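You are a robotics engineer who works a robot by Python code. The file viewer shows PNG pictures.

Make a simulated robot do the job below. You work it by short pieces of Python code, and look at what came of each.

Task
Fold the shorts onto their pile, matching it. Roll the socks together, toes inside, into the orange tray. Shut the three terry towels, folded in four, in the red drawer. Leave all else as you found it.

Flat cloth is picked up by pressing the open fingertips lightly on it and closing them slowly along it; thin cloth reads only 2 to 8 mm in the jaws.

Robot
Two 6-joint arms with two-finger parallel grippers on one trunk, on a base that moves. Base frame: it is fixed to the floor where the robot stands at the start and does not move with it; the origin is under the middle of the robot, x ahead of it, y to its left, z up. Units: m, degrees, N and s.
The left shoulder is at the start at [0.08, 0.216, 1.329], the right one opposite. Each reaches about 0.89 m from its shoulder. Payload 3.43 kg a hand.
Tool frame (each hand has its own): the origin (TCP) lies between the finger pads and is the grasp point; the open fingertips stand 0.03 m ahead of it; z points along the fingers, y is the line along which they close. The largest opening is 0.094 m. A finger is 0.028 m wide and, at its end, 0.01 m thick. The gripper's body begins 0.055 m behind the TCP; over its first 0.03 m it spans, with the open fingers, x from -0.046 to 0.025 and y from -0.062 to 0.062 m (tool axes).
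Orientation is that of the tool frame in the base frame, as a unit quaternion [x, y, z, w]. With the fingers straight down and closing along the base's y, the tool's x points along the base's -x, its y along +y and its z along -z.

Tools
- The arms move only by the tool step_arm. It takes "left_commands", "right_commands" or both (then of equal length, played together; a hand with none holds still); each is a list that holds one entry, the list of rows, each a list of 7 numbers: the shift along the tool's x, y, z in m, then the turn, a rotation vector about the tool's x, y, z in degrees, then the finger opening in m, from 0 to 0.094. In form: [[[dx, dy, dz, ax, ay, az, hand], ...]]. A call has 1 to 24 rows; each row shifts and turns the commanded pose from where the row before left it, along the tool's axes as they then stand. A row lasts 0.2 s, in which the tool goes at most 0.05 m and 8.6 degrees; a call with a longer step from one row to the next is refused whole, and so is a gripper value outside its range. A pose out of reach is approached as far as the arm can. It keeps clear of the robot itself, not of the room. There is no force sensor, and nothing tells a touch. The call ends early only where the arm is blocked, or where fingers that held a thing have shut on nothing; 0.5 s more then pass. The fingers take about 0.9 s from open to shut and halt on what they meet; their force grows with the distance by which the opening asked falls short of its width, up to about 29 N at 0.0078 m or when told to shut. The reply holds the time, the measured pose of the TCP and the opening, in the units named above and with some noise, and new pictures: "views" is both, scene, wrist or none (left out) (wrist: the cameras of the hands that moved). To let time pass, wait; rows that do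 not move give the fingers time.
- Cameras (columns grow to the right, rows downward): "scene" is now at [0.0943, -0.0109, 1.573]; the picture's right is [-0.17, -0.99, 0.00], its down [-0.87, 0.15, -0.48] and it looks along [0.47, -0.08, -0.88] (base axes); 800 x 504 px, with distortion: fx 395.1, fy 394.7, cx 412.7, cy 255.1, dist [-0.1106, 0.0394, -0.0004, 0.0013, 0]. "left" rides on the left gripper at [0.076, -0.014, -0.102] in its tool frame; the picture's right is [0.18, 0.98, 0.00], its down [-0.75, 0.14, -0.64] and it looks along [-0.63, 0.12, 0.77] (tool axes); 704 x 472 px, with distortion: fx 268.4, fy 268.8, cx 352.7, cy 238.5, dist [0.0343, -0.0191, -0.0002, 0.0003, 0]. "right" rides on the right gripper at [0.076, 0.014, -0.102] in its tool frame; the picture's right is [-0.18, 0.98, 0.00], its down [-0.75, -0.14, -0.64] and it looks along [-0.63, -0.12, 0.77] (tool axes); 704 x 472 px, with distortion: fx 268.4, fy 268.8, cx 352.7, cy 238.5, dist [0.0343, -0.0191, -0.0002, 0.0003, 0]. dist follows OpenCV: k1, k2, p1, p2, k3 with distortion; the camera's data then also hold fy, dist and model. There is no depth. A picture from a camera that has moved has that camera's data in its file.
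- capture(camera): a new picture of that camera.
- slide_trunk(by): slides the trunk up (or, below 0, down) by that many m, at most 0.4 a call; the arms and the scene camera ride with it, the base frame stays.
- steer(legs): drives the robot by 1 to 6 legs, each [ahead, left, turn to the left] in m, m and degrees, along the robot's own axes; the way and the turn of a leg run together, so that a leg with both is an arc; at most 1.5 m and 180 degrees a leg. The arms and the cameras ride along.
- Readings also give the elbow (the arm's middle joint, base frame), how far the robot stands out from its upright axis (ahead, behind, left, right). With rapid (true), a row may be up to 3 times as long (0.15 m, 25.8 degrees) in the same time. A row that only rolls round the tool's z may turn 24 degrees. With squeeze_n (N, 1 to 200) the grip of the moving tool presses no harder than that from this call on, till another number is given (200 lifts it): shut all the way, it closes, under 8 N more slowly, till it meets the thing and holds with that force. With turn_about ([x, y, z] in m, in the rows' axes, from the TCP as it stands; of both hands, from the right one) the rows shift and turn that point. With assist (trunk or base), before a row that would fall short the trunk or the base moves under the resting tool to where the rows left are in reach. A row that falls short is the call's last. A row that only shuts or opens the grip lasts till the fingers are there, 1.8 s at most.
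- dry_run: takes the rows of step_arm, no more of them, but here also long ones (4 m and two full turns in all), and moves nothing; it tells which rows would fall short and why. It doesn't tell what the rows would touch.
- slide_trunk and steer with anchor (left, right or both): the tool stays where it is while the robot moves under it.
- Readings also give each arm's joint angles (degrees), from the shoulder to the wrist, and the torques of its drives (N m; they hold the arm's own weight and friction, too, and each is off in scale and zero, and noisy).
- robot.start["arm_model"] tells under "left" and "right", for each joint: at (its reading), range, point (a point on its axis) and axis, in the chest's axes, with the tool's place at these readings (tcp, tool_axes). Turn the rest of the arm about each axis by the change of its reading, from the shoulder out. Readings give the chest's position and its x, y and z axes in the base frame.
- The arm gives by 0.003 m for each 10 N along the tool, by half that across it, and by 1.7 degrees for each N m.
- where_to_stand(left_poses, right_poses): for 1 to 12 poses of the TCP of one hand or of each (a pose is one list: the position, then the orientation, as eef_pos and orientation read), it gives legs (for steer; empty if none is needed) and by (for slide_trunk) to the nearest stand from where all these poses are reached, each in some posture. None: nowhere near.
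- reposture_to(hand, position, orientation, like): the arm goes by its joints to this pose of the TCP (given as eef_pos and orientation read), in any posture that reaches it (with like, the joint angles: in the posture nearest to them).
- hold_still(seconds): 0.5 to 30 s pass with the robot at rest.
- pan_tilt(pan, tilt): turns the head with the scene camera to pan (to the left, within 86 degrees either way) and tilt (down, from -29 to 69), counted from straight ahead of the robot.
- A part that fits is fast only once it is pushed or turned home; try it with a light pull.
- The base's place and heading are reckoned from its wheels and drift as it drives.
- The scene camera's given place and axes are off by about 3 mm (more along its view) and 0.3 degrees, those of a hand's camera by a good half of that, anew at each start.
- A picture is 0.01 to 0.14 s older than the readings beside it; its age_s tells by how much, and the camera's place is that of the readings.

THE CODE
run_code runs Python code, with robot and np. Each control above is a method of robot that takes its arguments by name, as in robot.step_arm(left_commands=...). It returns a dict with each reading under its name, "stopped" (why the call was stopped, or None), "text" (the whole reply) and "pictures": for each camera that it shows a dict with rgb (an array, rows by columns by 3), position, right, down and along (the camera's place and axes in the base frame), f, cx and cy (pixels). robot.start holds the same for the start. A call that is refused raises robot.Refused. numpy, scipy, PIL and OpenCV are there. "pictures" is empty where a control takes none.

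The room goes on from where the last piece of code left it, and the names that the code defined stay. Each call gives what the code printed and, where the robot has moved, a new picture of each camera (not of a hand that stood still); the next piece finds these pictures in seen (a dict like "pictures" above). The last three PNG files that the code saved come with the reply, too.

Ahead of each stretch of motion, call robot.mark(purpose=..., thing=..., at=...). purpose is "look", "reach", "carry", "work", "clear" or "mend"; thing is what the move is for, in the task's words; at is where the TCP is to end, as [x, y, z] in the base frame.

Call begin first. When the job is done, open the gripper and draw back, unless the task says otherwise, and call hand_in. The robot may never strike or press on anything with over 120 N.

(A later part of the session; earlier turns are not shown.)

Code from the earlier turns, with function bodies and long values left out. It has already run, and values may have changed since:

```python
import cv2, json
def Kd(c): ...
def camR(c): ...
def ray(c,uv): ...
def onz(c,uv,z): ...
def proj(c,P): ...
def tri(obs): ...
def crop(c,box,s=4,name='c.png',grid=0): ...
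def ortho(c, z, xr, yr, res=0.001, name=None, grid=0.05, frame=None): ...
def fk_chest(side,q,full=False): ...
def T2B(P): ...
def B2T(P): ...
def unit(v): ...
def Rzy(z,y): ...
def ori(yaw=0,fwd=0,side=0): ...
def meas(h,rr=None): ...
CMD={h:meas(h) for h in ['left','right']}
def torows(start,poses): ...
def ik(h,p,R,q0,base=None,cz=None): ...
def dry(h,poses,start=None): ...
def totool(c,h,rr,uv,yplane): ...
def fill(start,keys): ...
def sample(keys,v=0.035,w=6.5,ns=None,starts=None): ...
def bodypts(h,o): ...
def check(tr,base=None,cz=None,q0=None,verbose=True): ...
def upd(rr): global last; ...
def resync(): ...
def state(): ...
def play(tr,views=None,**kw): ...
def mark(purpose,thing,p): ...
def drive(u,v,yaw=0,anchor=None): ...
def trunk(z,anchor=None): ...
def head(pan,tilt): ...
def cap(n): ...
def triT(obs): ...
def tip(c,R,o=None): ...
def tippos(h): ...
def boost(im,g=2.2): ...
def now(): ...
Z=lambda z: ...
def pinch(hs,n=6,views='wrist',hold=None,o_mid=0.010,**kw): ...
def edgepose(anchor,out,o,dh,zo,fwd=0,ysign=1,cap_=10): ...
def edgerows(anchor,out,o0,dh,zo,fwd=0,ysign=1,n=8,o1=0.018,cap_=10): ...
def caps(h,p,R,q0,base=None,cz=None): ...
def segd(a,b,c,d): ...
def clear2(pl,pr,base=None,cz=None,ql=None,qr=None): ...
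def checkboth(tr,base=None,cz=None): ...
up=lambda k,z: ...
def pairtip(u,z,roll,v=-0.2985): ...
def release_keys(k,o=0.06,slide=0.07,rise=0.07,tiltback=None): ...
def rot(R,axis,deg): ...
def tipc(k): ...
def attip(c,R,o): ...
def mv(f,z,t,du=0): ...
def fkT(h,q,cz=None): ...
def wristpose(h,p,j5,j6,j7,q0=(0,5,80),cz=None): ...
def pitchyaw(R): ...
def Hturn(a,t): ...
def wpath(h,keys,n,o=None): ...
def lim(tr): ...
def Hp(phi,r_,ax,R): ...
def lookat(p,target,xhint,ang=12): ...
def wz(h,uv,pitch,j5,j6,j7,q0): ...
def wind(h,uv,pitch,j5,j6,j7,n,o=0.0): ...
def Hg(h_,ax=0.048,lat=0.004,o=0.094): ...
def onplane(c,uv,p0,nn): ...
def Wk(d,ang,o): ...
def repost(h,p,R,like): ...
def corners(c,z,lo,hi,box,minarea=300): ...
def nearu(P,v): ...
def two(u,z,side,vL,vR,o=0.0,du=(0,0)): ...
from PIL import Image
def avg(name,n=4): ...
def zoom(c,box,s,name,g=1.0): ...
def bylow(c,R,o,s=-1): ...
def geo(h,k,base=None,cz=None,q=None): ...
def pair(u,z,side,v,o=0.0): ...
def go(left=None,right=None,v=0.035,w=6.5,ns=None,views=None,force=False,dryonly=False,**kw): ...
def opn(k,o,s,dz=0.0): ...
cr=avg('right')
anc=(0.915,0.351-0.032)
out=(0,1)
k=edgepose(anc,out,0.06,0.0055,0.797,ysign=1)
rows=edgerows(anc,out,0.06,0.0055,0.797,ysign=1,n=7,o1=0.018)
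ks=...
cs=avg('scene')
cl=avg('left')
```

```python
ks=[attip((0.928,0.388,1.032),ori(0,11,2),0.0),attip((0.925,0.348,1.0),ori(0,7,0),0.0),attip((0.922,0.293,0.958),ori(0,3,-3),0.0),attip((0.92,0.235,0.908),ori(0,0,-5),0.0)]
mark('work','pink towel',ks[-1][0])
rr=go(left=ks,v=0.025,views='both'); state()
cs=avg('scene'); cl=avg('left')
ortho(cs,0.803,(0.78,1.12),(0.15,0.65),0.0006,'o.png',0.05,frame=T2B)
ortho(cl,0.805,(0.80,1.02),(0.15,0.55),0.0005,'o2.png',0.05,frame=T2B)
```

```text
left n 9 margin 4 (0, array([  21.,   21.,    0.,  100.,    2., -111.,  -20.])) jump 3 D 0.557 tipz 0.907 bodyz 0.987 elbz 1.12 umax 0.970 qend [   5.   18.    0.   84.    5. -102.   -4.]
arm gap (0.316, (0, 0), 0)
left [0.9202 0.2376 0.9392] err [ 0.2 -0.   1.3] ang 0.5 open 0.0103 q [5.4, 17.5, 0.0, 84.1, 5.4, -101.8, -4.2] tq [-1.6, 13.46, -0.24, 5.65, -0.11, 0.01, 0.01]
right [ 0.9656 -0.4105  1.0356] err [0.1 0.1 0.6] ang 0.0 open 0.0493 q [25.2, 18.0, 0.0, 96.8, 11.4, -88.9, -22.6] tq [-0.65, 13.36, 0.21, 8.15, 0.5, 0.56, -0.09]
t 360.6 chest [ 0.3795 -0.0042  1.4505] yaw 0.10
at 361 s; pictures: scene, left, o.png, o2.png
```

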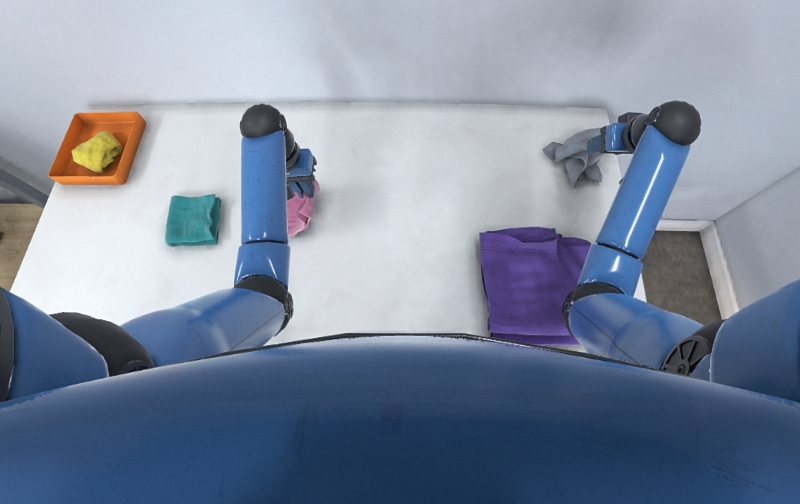

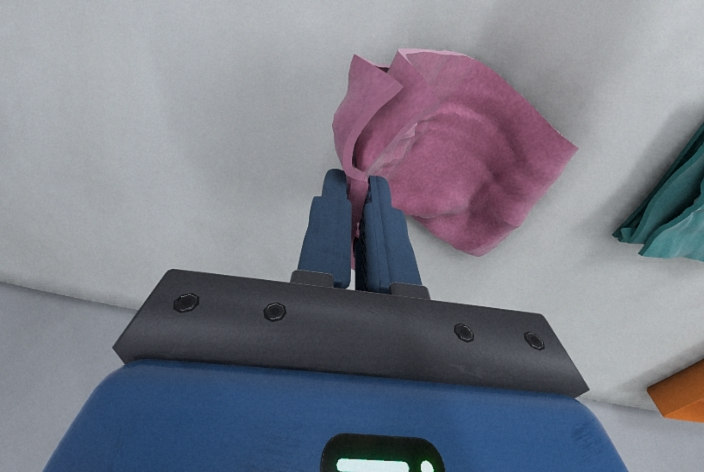

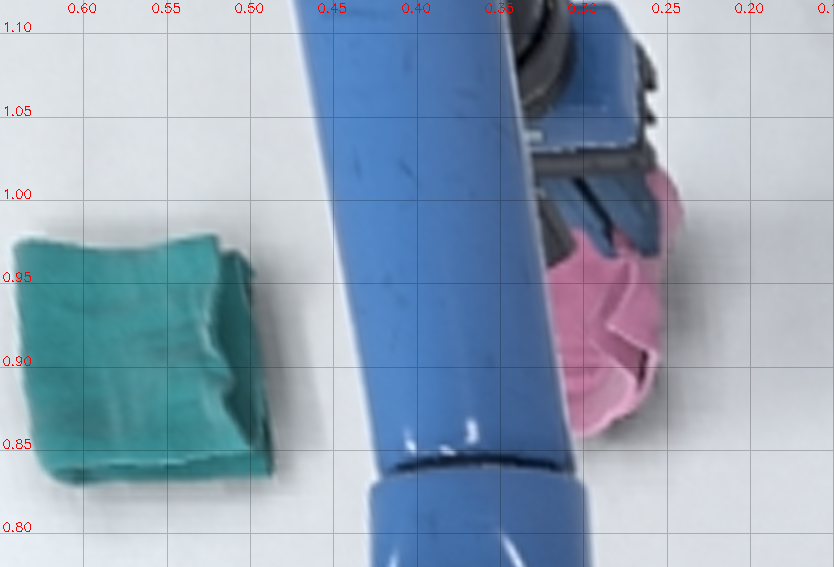

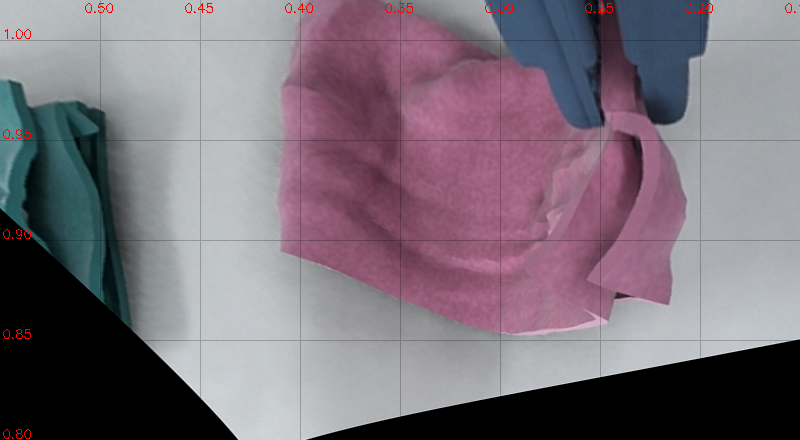

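```python
ks=[attip((0.922,0.19,0.88),ori(3,0,-3),0.0),attip((0.922,0.135,0.866),ori(5,0,0),0.0)]
mark('work','pink towel',ks[-1][0])
rr=go(left=ks,v=0.025,views='both'); state()
cs=avg('scene'); cl=avg('left')
ortho(cs,0.803,(0.78,1.12),(0.05,0.55),0.0006,'o.png',0.05,frame=T2B)
ortho(cl,0.805,(0.80,1.06),(0.05,0.45),0.0005,'o2.png',0.05,frame=T2B)
```

```text
left n 5 margin 16 (0, array([  3.,  17.,   0.,  82.,   4., -99.,  -1.])) jump 4 D 0.586 tipz 0.866 bodyz 0.951 elbz 1.12 umax 0.976 qend [-10.  19.   0.  75.  -0. -93.  14.]
arm gap (0.315, (0, 0), 4)
left [0.9228 0.1346 0.8983] err [ 0.8 -0.4  2.3] ang 0.6 open 0.0103 q [-9.4, 18.5, 0.0, 75.5, 0.4, -93.6, 14.6] tq [-1.3, 13.97, -0.4, 5.94, -0.23, -0.15, -0.02]
right [ 0.9656 -0.4105  1.0357] err [0.1 0.1 0.7] ang 0.0 open 0.0493 q [25.2, 18.0, 0.0, 96.8, 11.4, -88.9, -22.6] tq [0.1, 13.49, -0.1, 8.04, 0.48, 0.56, -0.13]
t 362.2 chest [ 0.3796 -0.0041  1.4505] yaw 0.10
at 362 s; pictures: scene, left, o.png, o2.png
```

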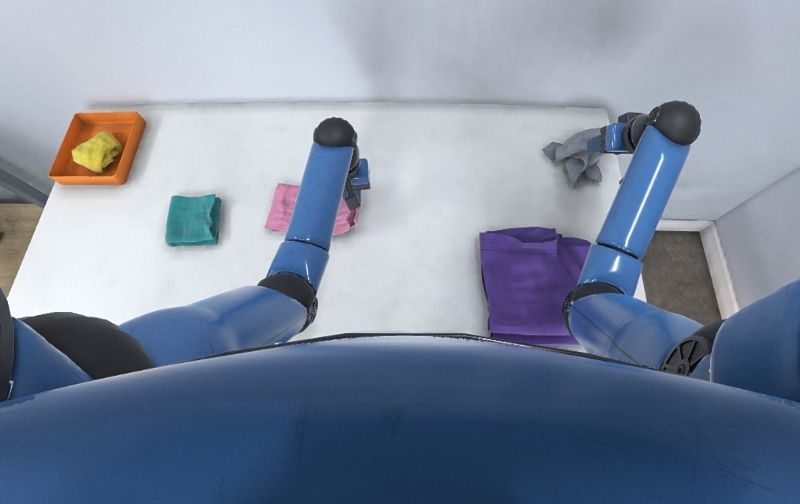

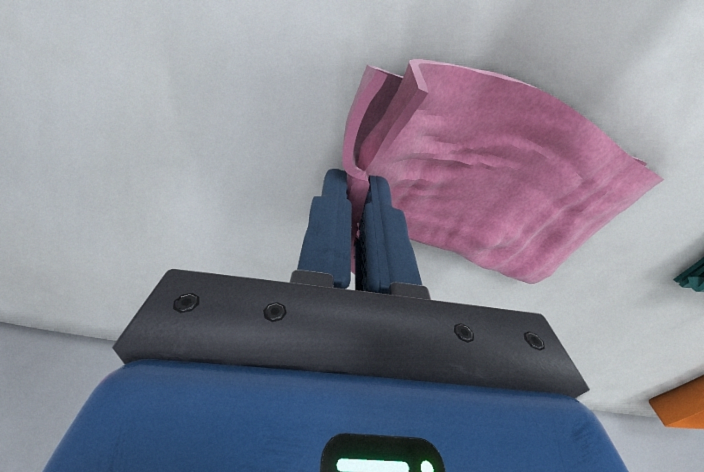

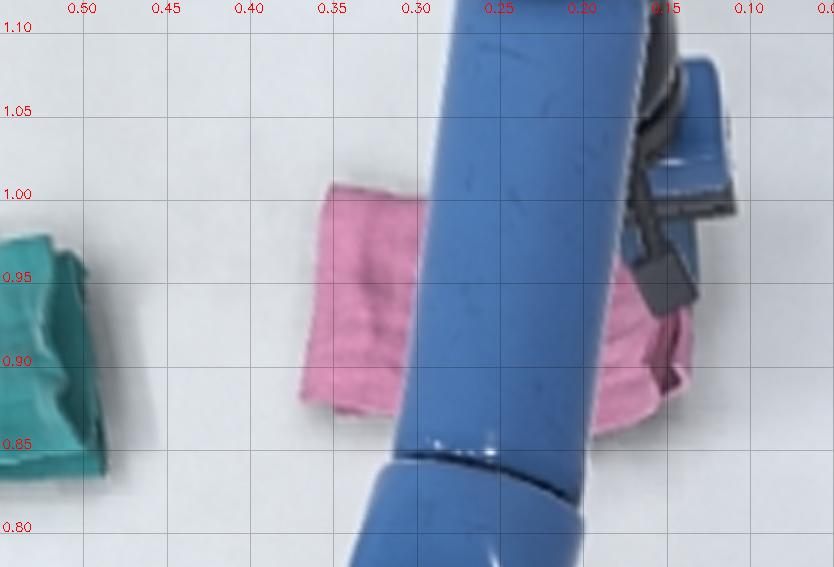

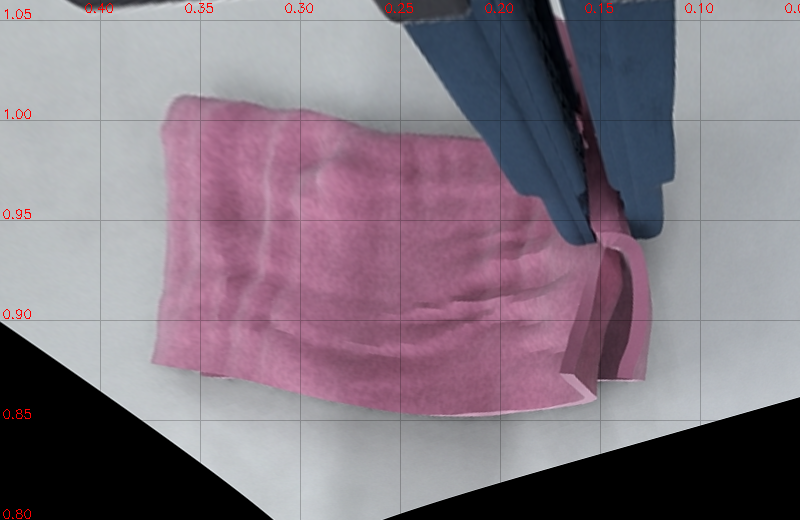

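```python
ks=[attip((0.922,0.175,0.893),ori(2,0,-2),0.0),attip((0.926,0.23,0.903),ori(-2,0,-5),0.0),attip((0.933,0.285,0.887),ori(-5,0,-8),0.0),attip((0.938,0.32,0.852),ori(-7,0,-10),0.0),attip((0.94,0.334,0.822),ori(-8,0,-10),0.0)]
mark('work','pink towel',ks[-1][0])
rr=go(left=ks,v=[0.028,0.028,0.028,0.025,0.018],views='both'); state()
cs=avg('scene'); cl=avg('left')
ortho(cs,0.808,(0.78,1.12),(0.05,0.55),0.0006,'o.png',0.05,frame=T2B)
ortho(cl,0.808,(0.80,1.06),(0.15,0.45),0.0005,'o2.png',0.05,frame=T2B)
```

```text
left n 10 margin 15 (3, array([   5.,   19.,    0.,   81.,    5., -100.,   -6.])) jump 7 D 0.649 tipz 0.820 bodyz 0.895 elbz 1.12 umax 1.000 qend [ 18.  29.   0.  49.   9. -83. -28.]
arm gap (0.316, (0, 0), 0)
left [0.9414 0.3385 0.8525] err [ 0.6 -0.6  1. ] ang 0.5 open 0.0103 q [18.3, 29.1, 0.0, 49.8, 9.4, -83.4, -27.8] tq [-1.76, 15.4, -0.37, 5.2, -0.2, -0.07, -0.06]
right [ 0.9658 -0.4106  1.0355] err [0.3 0.  0.5] ang 0.0 open 0.0493 q [25.2, 18.0, 0.0, 96.8, 11.4, -88.9, -22.6] tq [-0.59, 14.02, 0.51, 7.7, 0.48, 0.57, -0.09]
t 364.7 chest [ 0.3798 -0.0043  1.4505] yaw 0.10
at 365 s; pictures: scene, left, o.png, o2.png
```

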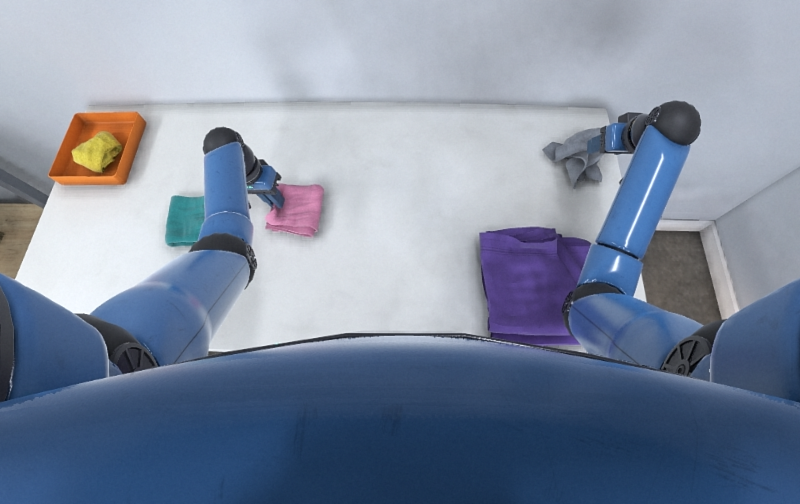

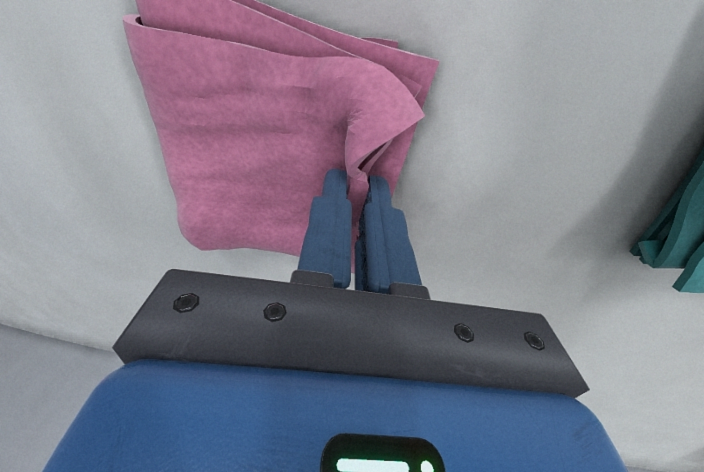

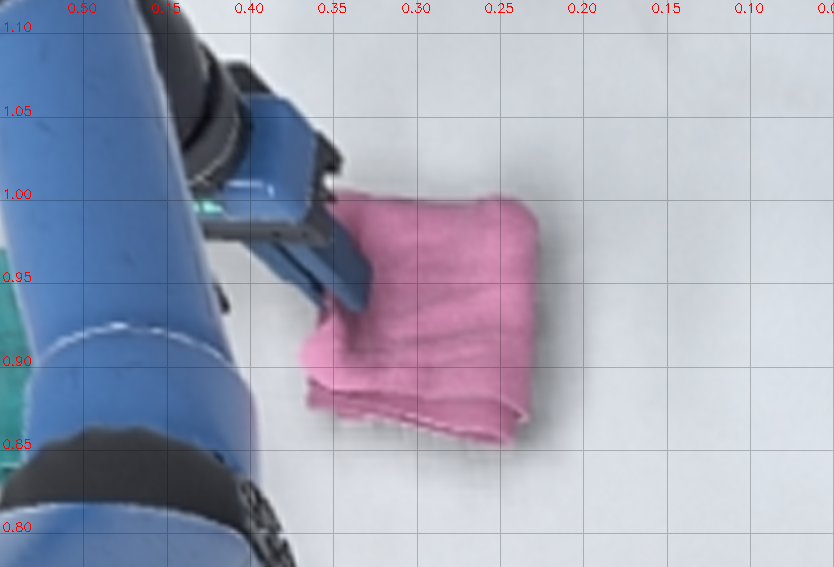

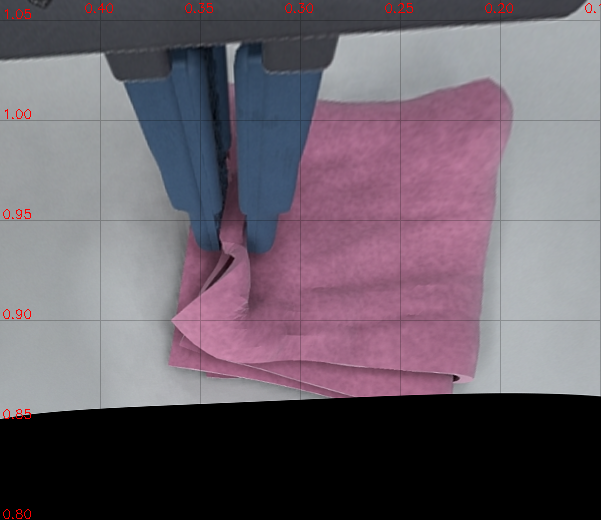

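```python
mark('clear','pink towel',(0.86,0.22,0.98))
k=CMD['left']
kl=[opn(k,0.024,1,0.001),opn(k,0.06,1,0.007),opn(k,0.06,1,0.04),attip((0.87,0.17,0.96),ori(0,15,-10),0.06)]
rr=go(left=kl,ns=[2,3,2,None],v=0.04,views='both'); state()
cs=avg('scene',6); cr_hi=avg('right',6)
zoom(cs,(155,170,335,260),6,'a.png'); zoom(cs,(525,110,635,205),9,'b.png',1.25); zoom(cr_hi,(235,0,415,190),5,'c.png',1.3)
```

```text
left n 17 margin 16 (15, array([  6.,   5.,   0., 106.,  12., -99.,  -5.])) jump 8 D 0.656 tipz 0.819 bodyz 0.895 elbz 1.09 umax 1.004 qend [ -0.   1.   0. 112.  10. -99.   2.]
arm gap (0.316, (0, 0), 0)
left [0.8619 0.1738 0.9912] err [-0.5 -1.4  2.7] ang 0.2 open 0.0597 q [-0.4, 1.5, 0.0, 112.8, 10.2, -98.9, 1.9] tq [-0.84, 7.68, -0.11, 5.36, -0.09, 0.26, -0.1]
right [ 0.965  -0.4112  1.0358] err [-0.4 -0.6  0.8] ang 0.0 open 0.0493 q [25.2, 18.0, 0.0, 96.8, 11.4, -88.9, -22.6] tq [-0.33, 13.16, 0.27, 8.28, 0.54, 0.51, -0.16]
t 368.7 chest [ 0.3787 -0.0052  1.4505] yaw 0.10
at 369 s; pictures: scene, left, a.png, b.png, c.png
```

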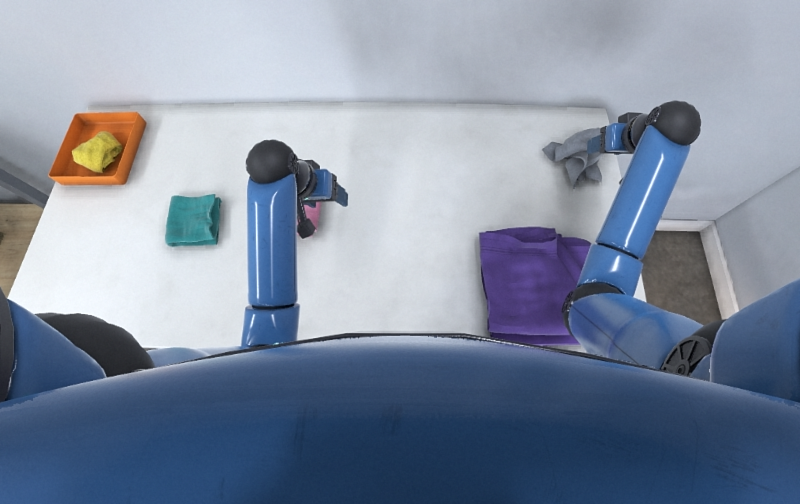

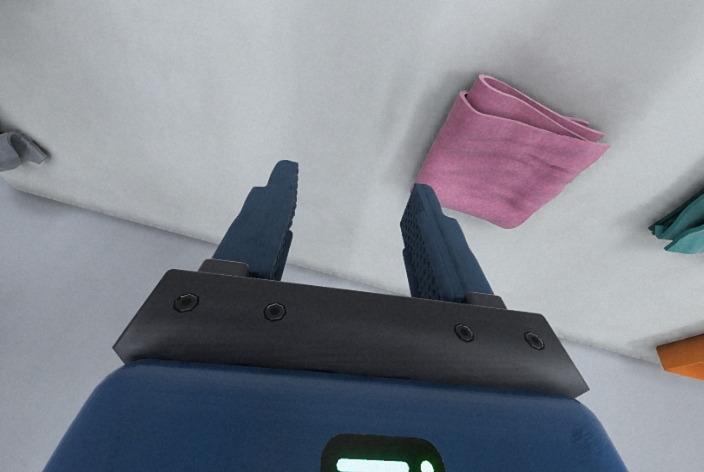

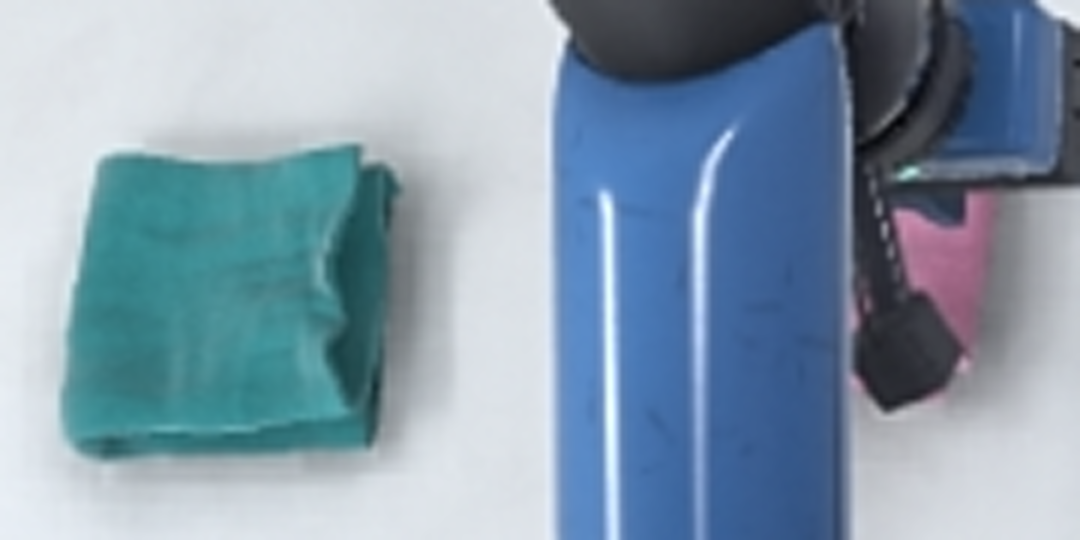

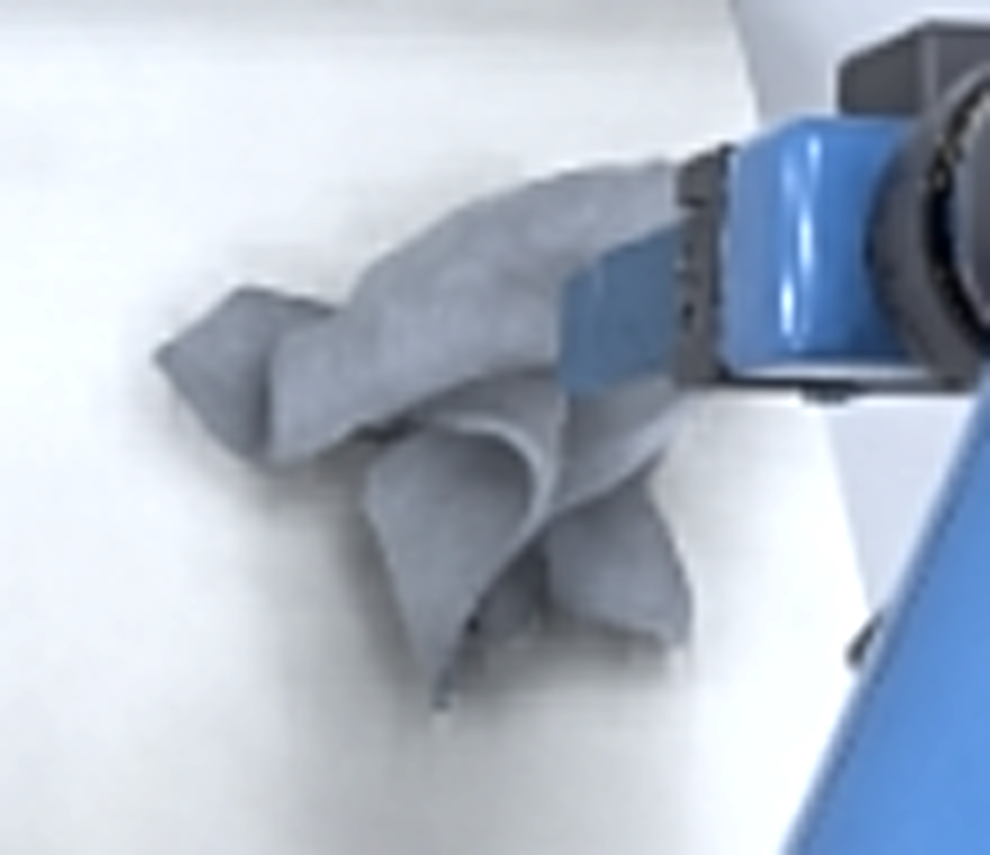

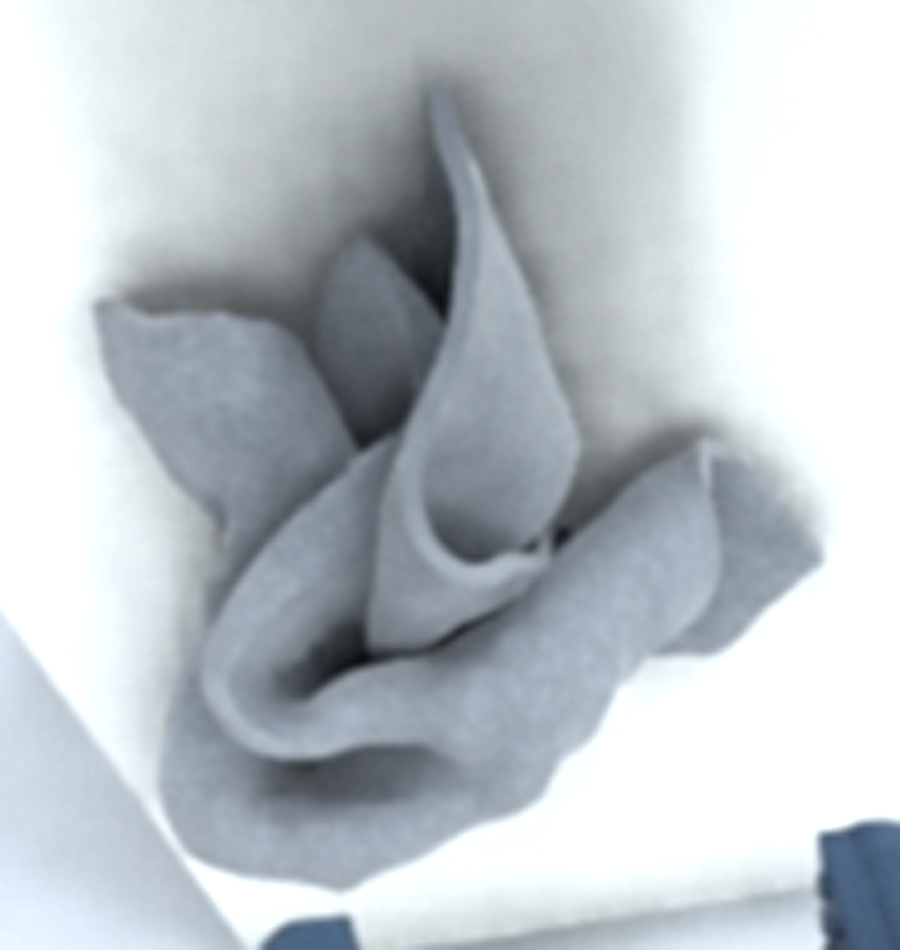

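```python
zoom(cr,(235,70,415,240),5,'a.png',1.3)
S=lambda x,y:(525+x/9,110+y/9); Hh=lambda x,y:(235+x/5,y/5)
print('tipA',triT([(cs,S(440,708)),(cr_hi,Hh(437,92))]))
print('B',triT([(cs,S(155,355)),(cr_hi,Hh(820,555))]))
print('C',triT([(cs,S(683,645)),(cr_hi,Hh(98,303))]))
print('elbow',triT([(cs,S(366,480)),(cr_hi,Hh(580,450))]))
print('Broll',triT([(cs,S(272,465)),(cr_hi,Hh(705,440))]))
# upper edge of flap A: match by epipolar distance
E1=np.array([S(*p) for p in [(440,708),(452,665),(470,620),(495,580),(520,552),(540,520),(545,480),(530,445),(500,423),(460,413),(425,415)]])
from scipy.interpolate import interp1d
E1d=interp1d(np.arange(len(E1)),E1,axis=0)(np.linspace(0,len(E1)-1,200))
for p in [(450,135),(466,180),(466,240),(455,310),(432,380),(412,450),(412,510),(445,560),(500,568)]:
    r=[triT([(cs,e),(cr_hi,Hh(*p))]) for e in E1d[:170]]; i=int(np.argmin([x[1][0] for x in r])); print(p,i,r[i])
```

```text
tipA (array([ 1.0017, -0.4273,  0.7983]), [0.003, 0.003])
B (array([ 1.1188, -0.356 ,  0.807 ]), [0.0032, 0.0032])
C (array([ 1.0268, -0.508 ,  0.7948]), [0.0028, 0.0028])
elbow (array([ 1.071 , -0.4119,  0.8118]), [0.0026, 0.0026])
Broll (array([ 1.0749, -0.3834,  0.8127]), [0.0023, 0.0023])
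(450, 135) 21 (array([ 1.0023, -0.4247,  0.8167]), [0.0001, 0.0001])
(466, 180) 32 (array([ 1.0022, -0.4224,  0.8302]), [0.0001, 0.0001])
(466, 240) 45 (array([ 1.0069, -0.4241,  0.8382]), [0.0001, 0.0001])
(455, 310) 63 (array([ 1.0124, -0.428 ,  0.8473]), [0.0001, 0.0001])
(432, 380) 86 (array([ 1.0195, -0.4346,  0.8538]), [0.0001, 0.0001])
(412, 450) 108 (array([ 1.0342, -0.4426,  0.8516]), [0.0001, 0.0001])
(412, 510) 131 (array([ 1.0556, -0.4485,  0.8419]), [0.0, 0.0])
(445, 560) 159 (array([ 1.077 , -0.4463,  0.8316]), [0.0015, 0.0015])
(500, 568) 159 (array([ 1.0546, -0.4301,  0.8624]), [0.0011, 0.0011])
at 369 s; pictures: a.png
```

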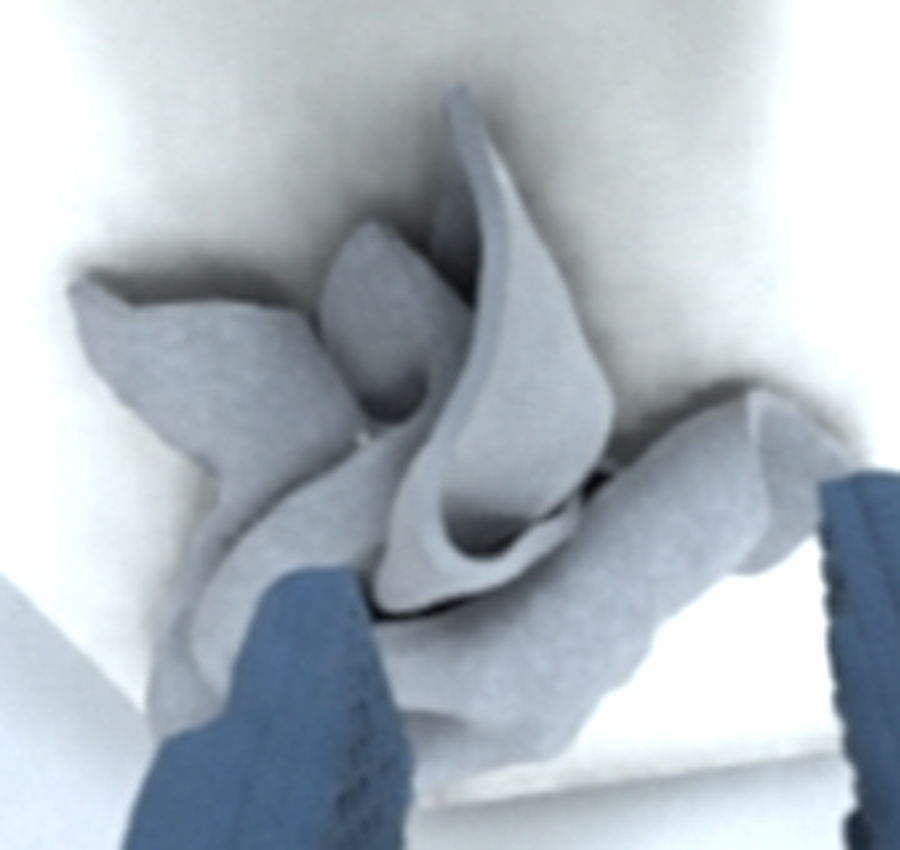

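```python
Rg=ori(4,35,0); tg=np.array([1.024,-0.4225,0.816])
kpre=attip(tg-0.05*Rg[:,2],Rg,0.034)
mark('reach','grey towel',attip(tg,Rg,0)[0])
rr=go(right=[kpre],v=0.035,views='wrist'); state()
cr=avg('right'); zoom(cr,(235,60,455,260),4,'a.png',1.3)
for d in (0,):
    for s in(-1,1): print(proj(cr,T2B(np.array([tg+s*0.017*Rg[:,1]]))))
```

```text
right n 5 margin 33 (0, array([ 26.,  17.,   0.,  92.,  13., -82., -25.])) jump 8 D 0.606 tipz 0.849 bodyz 0.909 elbz 1.11 umax 1.009 qend [ 28.  17.   0.  68.  21. -56. -40.]
arm gap (0.316, (0, 0), 0)
left [0.8629 0.175  0.9901] err [ 0.5 -0.2  1.6] ang 0.5 open 0.0597 q [-0.2, 1.5, 0.0, 112.6, 10.5, -98.8, 1.8] tq [-0.98, 8.11, -0.28, 5.74, -0.15, 0.21, -0.04]
right [ 0.9778 -0.4258  0.8823] err [-0.4 -0.1  0.8] ang 0.1 open 0.0343 q [28.4, 16.8, 0.0, 68.2, 21.6, -56.2, -39.5] tq [-0.45, 12.84, -0.1, 8.31, 0.55, 0.44, -0.07]
t 370.3 chest [ 0.3795 -0.0043  1.4505] yaw 0.10
[[330.7491 161.6347]]
[[378.0716 152.9838]]
at 370 s; pictures: scene, right, a.png
```

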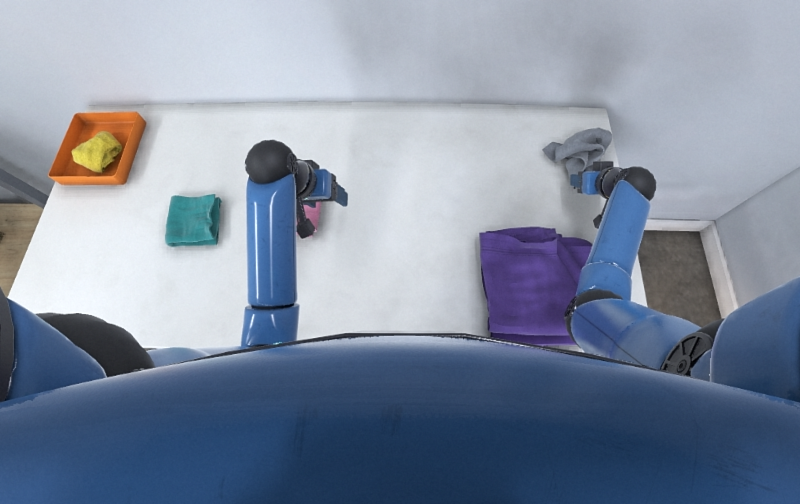

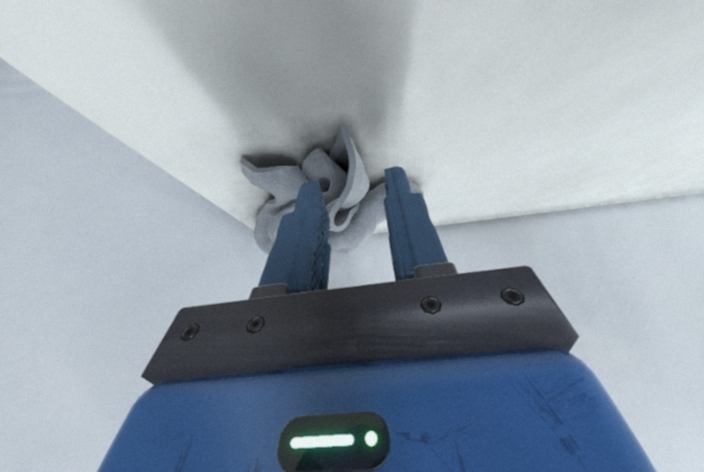

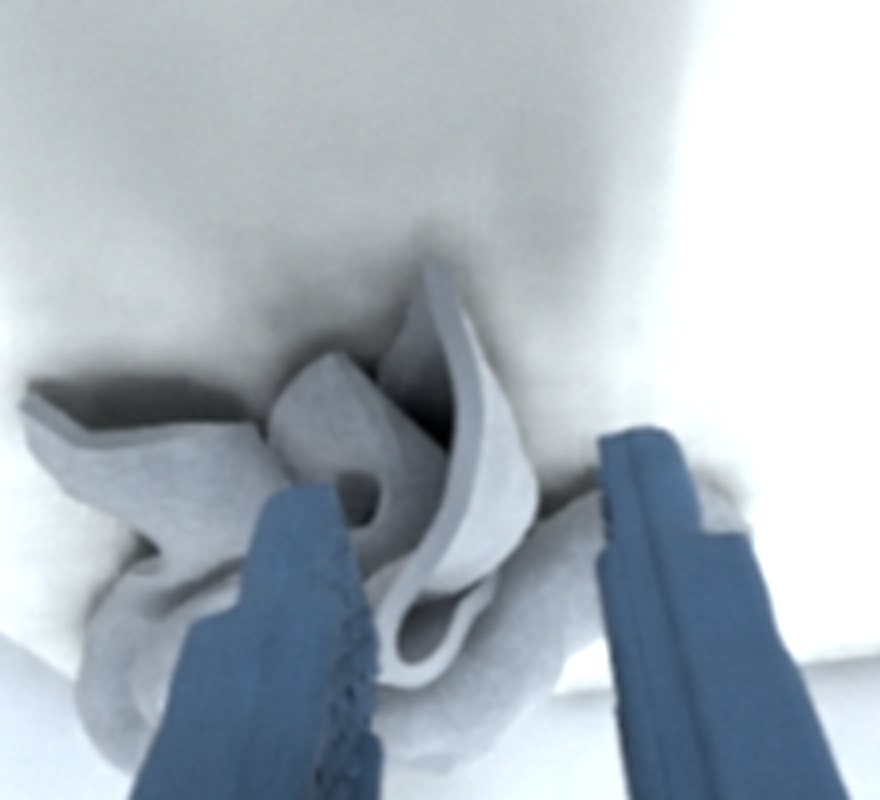

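```python
tg=np.array([1.024,-0.422,0.816])
rr=go(right=[attip(tg,Rg,0.028)],v=0.018)
rr=pinch(['right'],n=2,views='wrist'); state()
for f in (50,60,70):
  for yaw in (0,25,45): print(f,yaw,geo('right',attip((0.92,-0.06,1.20),ori(yaw,f,0),0)))
```

```text
right n 3 margin 46 (2, array([ 26.,  25.,   0.,  48.,  24., -44., -44.])) jump 8 D 0.652 tipz 0.808 bodyz 0.868 elbz 1.12 umax 1.037 qend [ 26.  25.   0.  48.  24. -44. -44.]
arm gap (0.316, (0, 0), 0)
left [0.8629 0.1749 0.9902] err [ 0.5 -0.3  1.7] ang 0.5 open 0.0597 q [-0.2, 1.5, 0.0, 112.6, 10.5, -98.8, 1.8] tq [-0.92, 8.1, -0.08, 5.43, -0.11, 0.28, -0.02]
right [ 1.0068 -0.4233  0.841 ] err [-0.1 -0.1  0.6] ang 0.2 open 0.0037 q [26.5, 24.7, 0.0, 48.3, 24.4, -44.4, -43.3] tq [-0.26, 15.22, 0.04, 7.45, 0.62, 0.53, -0.1]
t 373.7 chest [ 0.3796 -0.0045  1.4505] yaw 0.10
50 0 (13, np.float64(0.337), [-30.0, 13.0, 0.0, 134.0, -23.0, -100.0, 16.0])
50 25 (11, np.float64(0.324), [-16.0, 11.0, 0.0, 136.0, 7.0, -98.0, -5.0])
50 45 (13, np.float64(0.349), [-5.0, 14.0, 0.0, 132.0, 30.0, -102.0, -21.0])
60 0 (12, np.float64(0.33), [-32.0, 6.0, 0.0, 135.0, -27.0, -86.0, 19.0])
60 25 (9, np.float64(0.315), [-15.0, 4.0, 0.0, 138.0, 9.0, -82.0, -6.0])
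60 45 (14, np.float64(0.343), [-3.0, 8.0, 0.0, 133.0, 36.0, -89.0, -25.0])
70 0 (13, np.float64(0.334), [-34.0, -1.0, 0.0, 134.0, -34.0, -71.0, 25.0])
70 25 (9, np.float64(0.318), [-14.0, -4.0, 0.0, 138.0, 11.0, -65.0, -8.0])
70 45 (15, np.float64(0.348), [-0.0, 2.0, 0.0, 132.0, 43.0, -75.0, -32.0])
at 374 s; pictures: scene, right
```

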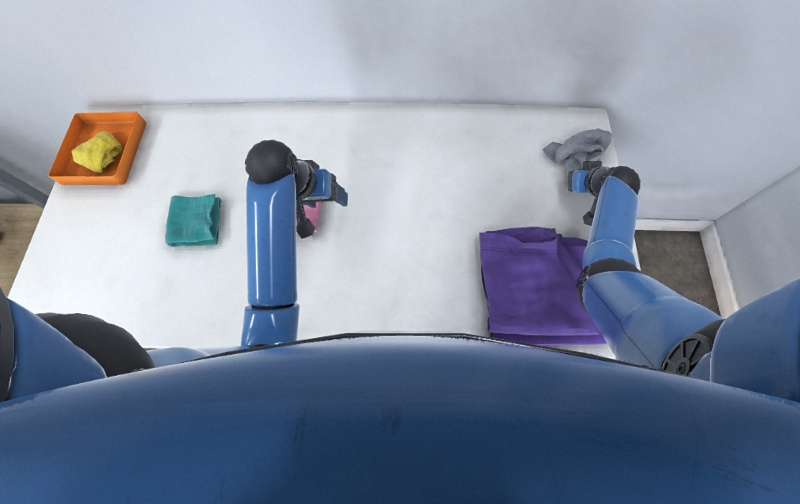

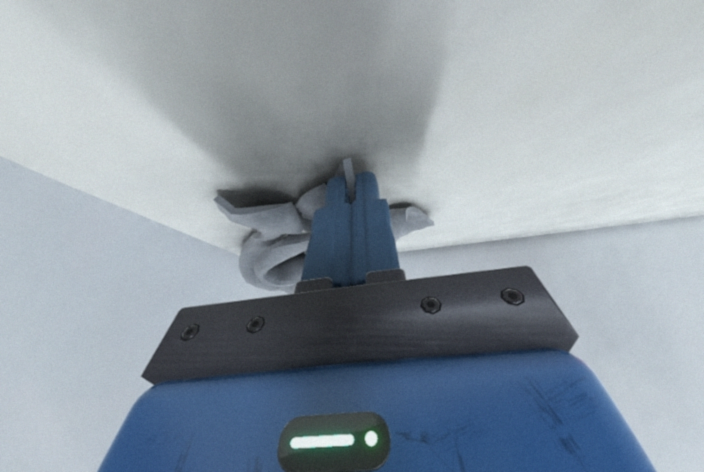

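```python
ks=[attip((1.03,-0.41,0.90),ori(10,32,-3),0.0),attip((1.05,-0.36,1.04),ori(35,28,-20),0.0),attip((1.03,-0.24,1.17),ori(65,15,-42),0.0),attip((0.95,-0.07,1.20),ori(90,0,-52),0.0)]
mark('carry','grey towel',ks[-1][0])
rr=go(right=ks,v=0.035,views='both'); state()
cs=avg('scene'); cl=avg('left'); cr=avg('right'); Image.fromarray(cl['rgb']).save('l.png')
```

```text
right n 18 margin 17 (17, array([-26.,  14.,   0., 130., -20., -95., -75.])) jump 10 D 0.631 tipz 0.841 bodyz 0.903 elbz 1.11 umax 1.064 qend [-26.  14.   0. 130. -20. -95. -75.]
arm gap (0.201, (2, 4), 17)
left [0.8631 0.1747 0.9901] err [ 0.8 -0.5  1.6] ang 0.5 open 0.0597 q [-0.2, 1.5, 0.0, 112.6, 10.5, -98.8, 1.8] tq [-1.34, 7.74, 0.04, 5.79, -0.13, 0.28, -0.09]
right [ 0.927  -0.0705  1.2196] err [ 0.6 -0.5  1.1] ang 0.3 open 0.0035 q [-26.1, 14.2, 0.0, 130.3, -20.7, -94.9, -75.0] tq [0.02, 10.41, 0.07, 6.95, 0.11, 0.98, -0.17]
t 377.9 chest [ 0.3799 -0.0047  1.4505] yaw 0.10
at 383 s; pictures: scene, right, l.png
```

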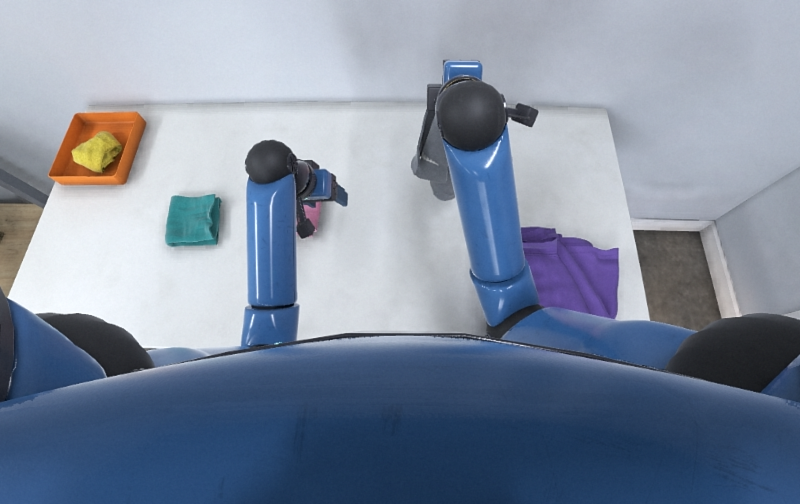

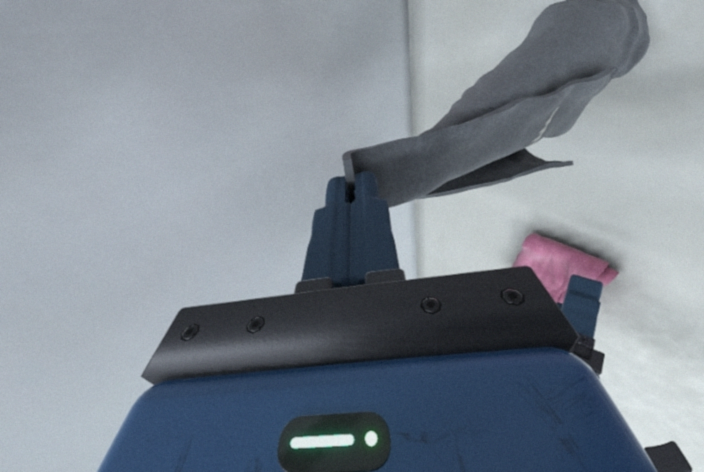

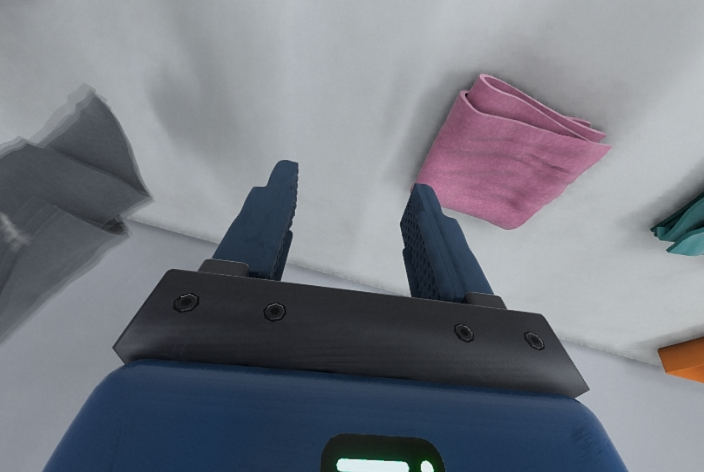

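```python
import time
prev=None
for i in range(6):
    cl=cap('left'); g=cl['rgb'][60:340,0:180].astype(float).mean(2); g=cv2.GaussianBlur(g,(5,5),0)
    if prev is not None: print(i,(np.abs(g-prev)>15).sum())
    prev=g; time.sleep(0.4)
cs=cap('scene'); cl=cap('left'); cr=cap('right')
zoom(cs,(390,70,490,215),6,'a.png',1.4); zoom(cl,(0,60,200,360),3,'b.png',1.5); zoom(cr,(330,0,680,230),3,'c.png',1.5)
```

```text
1 17425
2 14802
3 0
4 1
5 41
at 384 s; pictures: a.png, b.png, c.png
```

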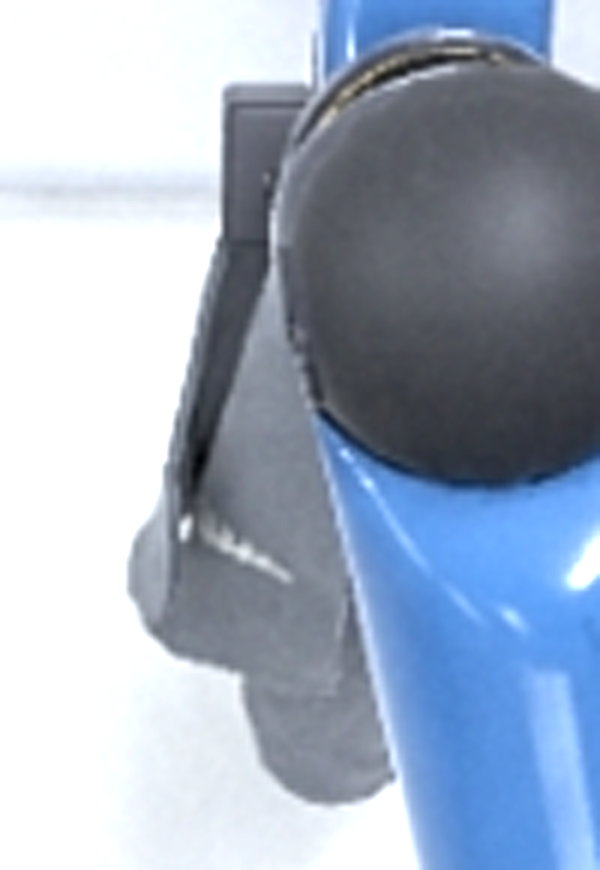

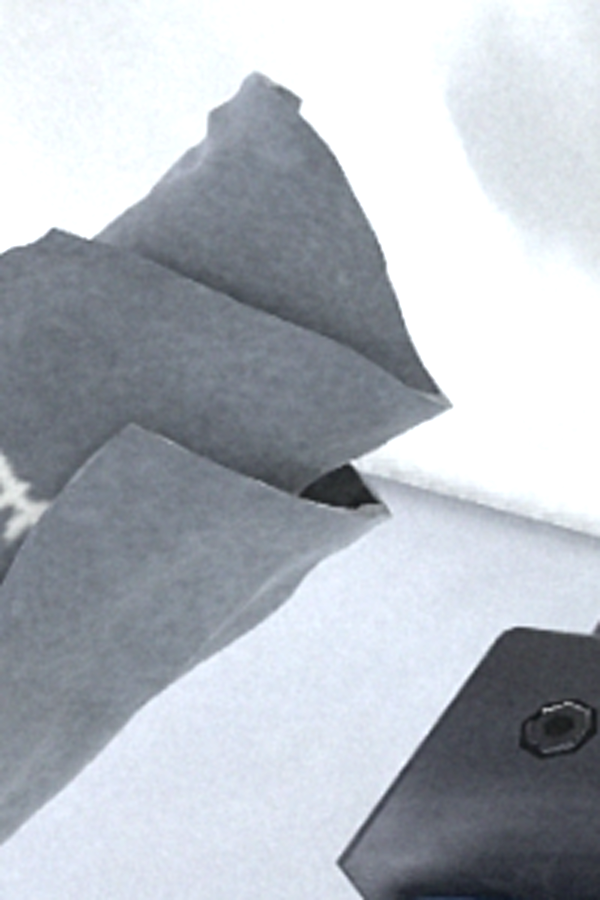

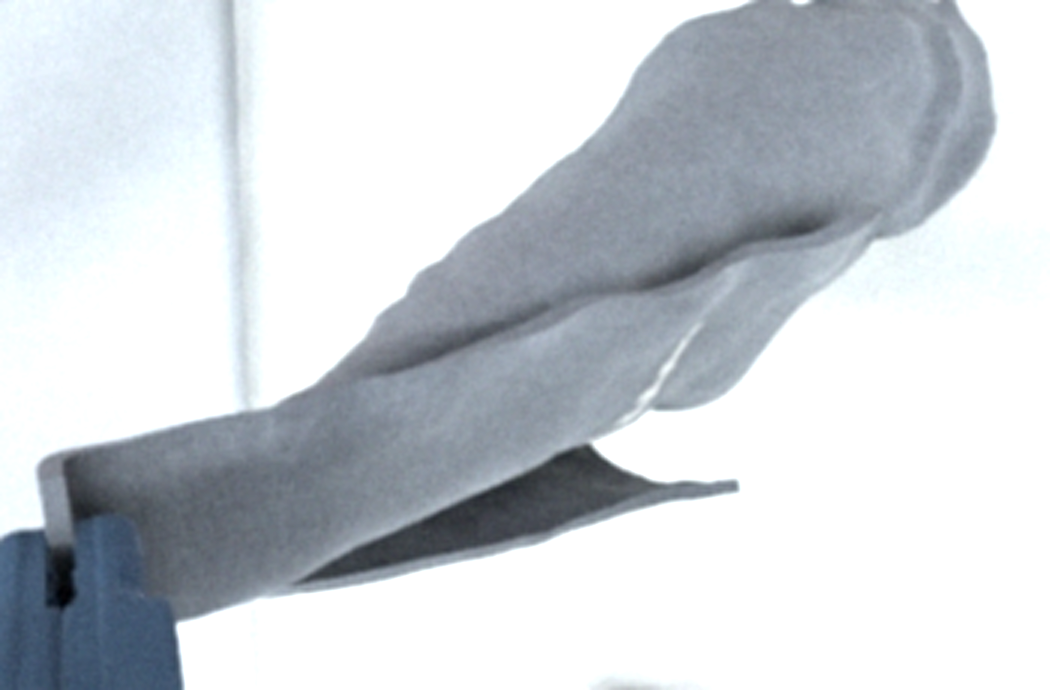

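```python
Lz=lambda x,y:(x/3,60+y/3); Rz=lambda x,y:(330+x/3,y/3); Sz=lambda x,y:(390+x/6,70+y/6)
print('P',triT([(cr,Rz(738,487)),(cl,Lz(132,425))]))
print('Q',triT([(cr,Rz(878,210)),(cl,Lz(52,230)),(cs,Sz(335,692))]))
P=triT([(cr,Rz(738,487)),(cl,Lz(132,425))])[0]
print((proj(cs,T2B(np.array([P])))-[390,70])*6)
def match(cA,ptsA,cB,ptsB):
    E=np.array(ptsB); Ed=interp1d(np.arange(len(E)),E,axis=0)(np.linspace(0,len(E)-1,150))
    for p in ptsA:
        r=[triT([(cA,p),(cB,e)]) for e in Ed]; i=int(np.argmin([x[1][0] for x in r])); print(i,r[i])
print('edge to held corner'); match(cl,[Lz(*p) for p in [(100,452),(65,490),(35,535),(5,578)]],cr,[Rz(*p) for p in [(738,487),(660,497),(600,516),(540,540),(450,560),(350,580),(270,595)]])
print('lower edge'); match(cl,[Lz(*p) for p in [(180,445),(240,475),(300,497)]],cr,[Rz(*p) for p in [(738,487),(700,485),(660,483),(620,470),(590,445)]])
print('bottom',triT([(cl,Lz(255,75)),(cr,Rz(990,110))]))
```

```text
P (array([ 0.909 , -0.0117,  0.9963]), [0.0001, 0.0001])
Q (array([ 0.9096, -0.0732,  0.9538]), [0.0013, 0.0013, 0.0004])
[[163.3355 628.1369]]
edge to held corner
5 (array([ 0.9106, -0.0137,  1.0031]), [0.0001, 0.0001])
13 (array([ 0.9136, -0.0158,  1.0117]), [0.0, 0.0])
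23 (array([ 0.9178, -0.0175,  1.0206]), [0.0001, 0.0001])
33 (array([ 0.9207, -0.0183,  1.0293]), [0.0, 0.0])
lower edge
30 (array([ 0.917 , -0.0094,  0.9939]), [0.0, 0.0])
70 (array([ 0.9288, -0.0062,  0.9914]), [0.0, 0.0])
107 (array([ 0.9426, -0.0048,  0.9865]), [0.0, 0.0])
bottom (array([ 0.9088, -0.0824,  0.8797]), [0.0004, 0.0004])
at 384 s; pictures: none, as the robot has not moved
```

```python
Rp=ori(-4,72,0); e=unit([0.33,-0.17,0.93]); tP=P+0.018*e+0.023*Rp[:,2]; tP[1]=-0.006
print(tP)
kpre=attip(tP-0.06*Rp[:,2],Rp,0.038)
tr=go(left=[attip((0.84,0.09,1.0),ori(-3,48,-5),0.05),kpre,attip(tP,Rp,0.038)],dryonly=True)
```

```text
[ 0.9367 -0.006   1.0059]
left n 11 margin 20 (3, array([-16., -17.,   0., 127.,  -3., -70.,  12.])) jump 12 D 0.494 tipz 0.957 bodyz 0.956 elbz 9.00 umax 0.943 qend [-39.  -5.   0. 100. -55. -41.  59.]
arm gap (0.081, (2, 1), 8)
at 384 s; pictures: scene
```

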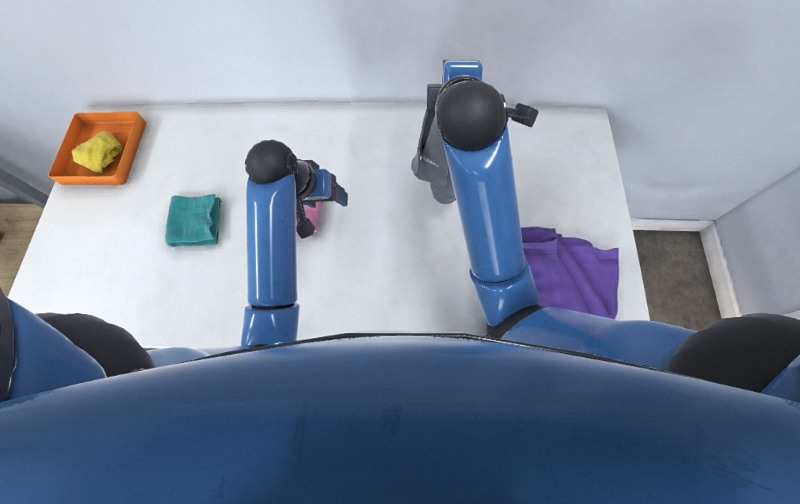

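```python
mark('reach','grey towel',attip(tP,Rp,0)[0])
rr=go(left=[attip((0.85,0.08,1.0),ori(-3,48,-5),0.05),kpre],w=7.5,views='wrist'); state()
cl=cap('left'); cr=cap('right'); cs=cap('scene')
zoom(cl,(250,0,470,260),3.5,'b.png',1.5); zoom(cr,(330,0,680,230),3,'c.png',1.5)
print((proj(cl,T2B(np.array([P,tP+0.019*Rp[:,1],tP-0.019*Rp[:,1]])))-[250,0])*3.5)
```

```text
left n 8 margin 21 (3, array([-21., -16.,   0., 126.,  -7., -66.,  16.])) jump 14 D 0.451 tipz 0.958 bodyz 0.974 elbz 9.00 umax 0.886 qend [-45. -12.   0. 110. -57. -48.  61.]
arm gap (0.081, (2, 1), 7)
left [ 0.8521 -0.0004  1.0361] err [ 0.7 -0.4  2.4] ang 0.2 open 0.0377 q [-45.2, -12.0, 0.0, 110.5, -56.8, -48.2, 60.5] tq [-0.56, 4.4, -0.17, 6.39, -1.0, 0.65, -0.07]
right [ 0.9269 -0.0706  1.2197] err [ 0.5 -0.6  1.2] ang 0.4 open 0.0035 q [-26.0, 14.2, 0.0, 130.3, -20.7, -94.9, -75.0] tq [-0.04, 10.72, 0.1, 7.11, 0.01, 1.11, -0.17]
t 385.7 chest [ 0.3795 -0.0045  1.4505] yaw 0.10
[[335.9924 467.8147]
 [448.7457 537.5777]
 [269.2775 504.0057]]
at 387 s; pictures: scene, left, b.png, c.png
```

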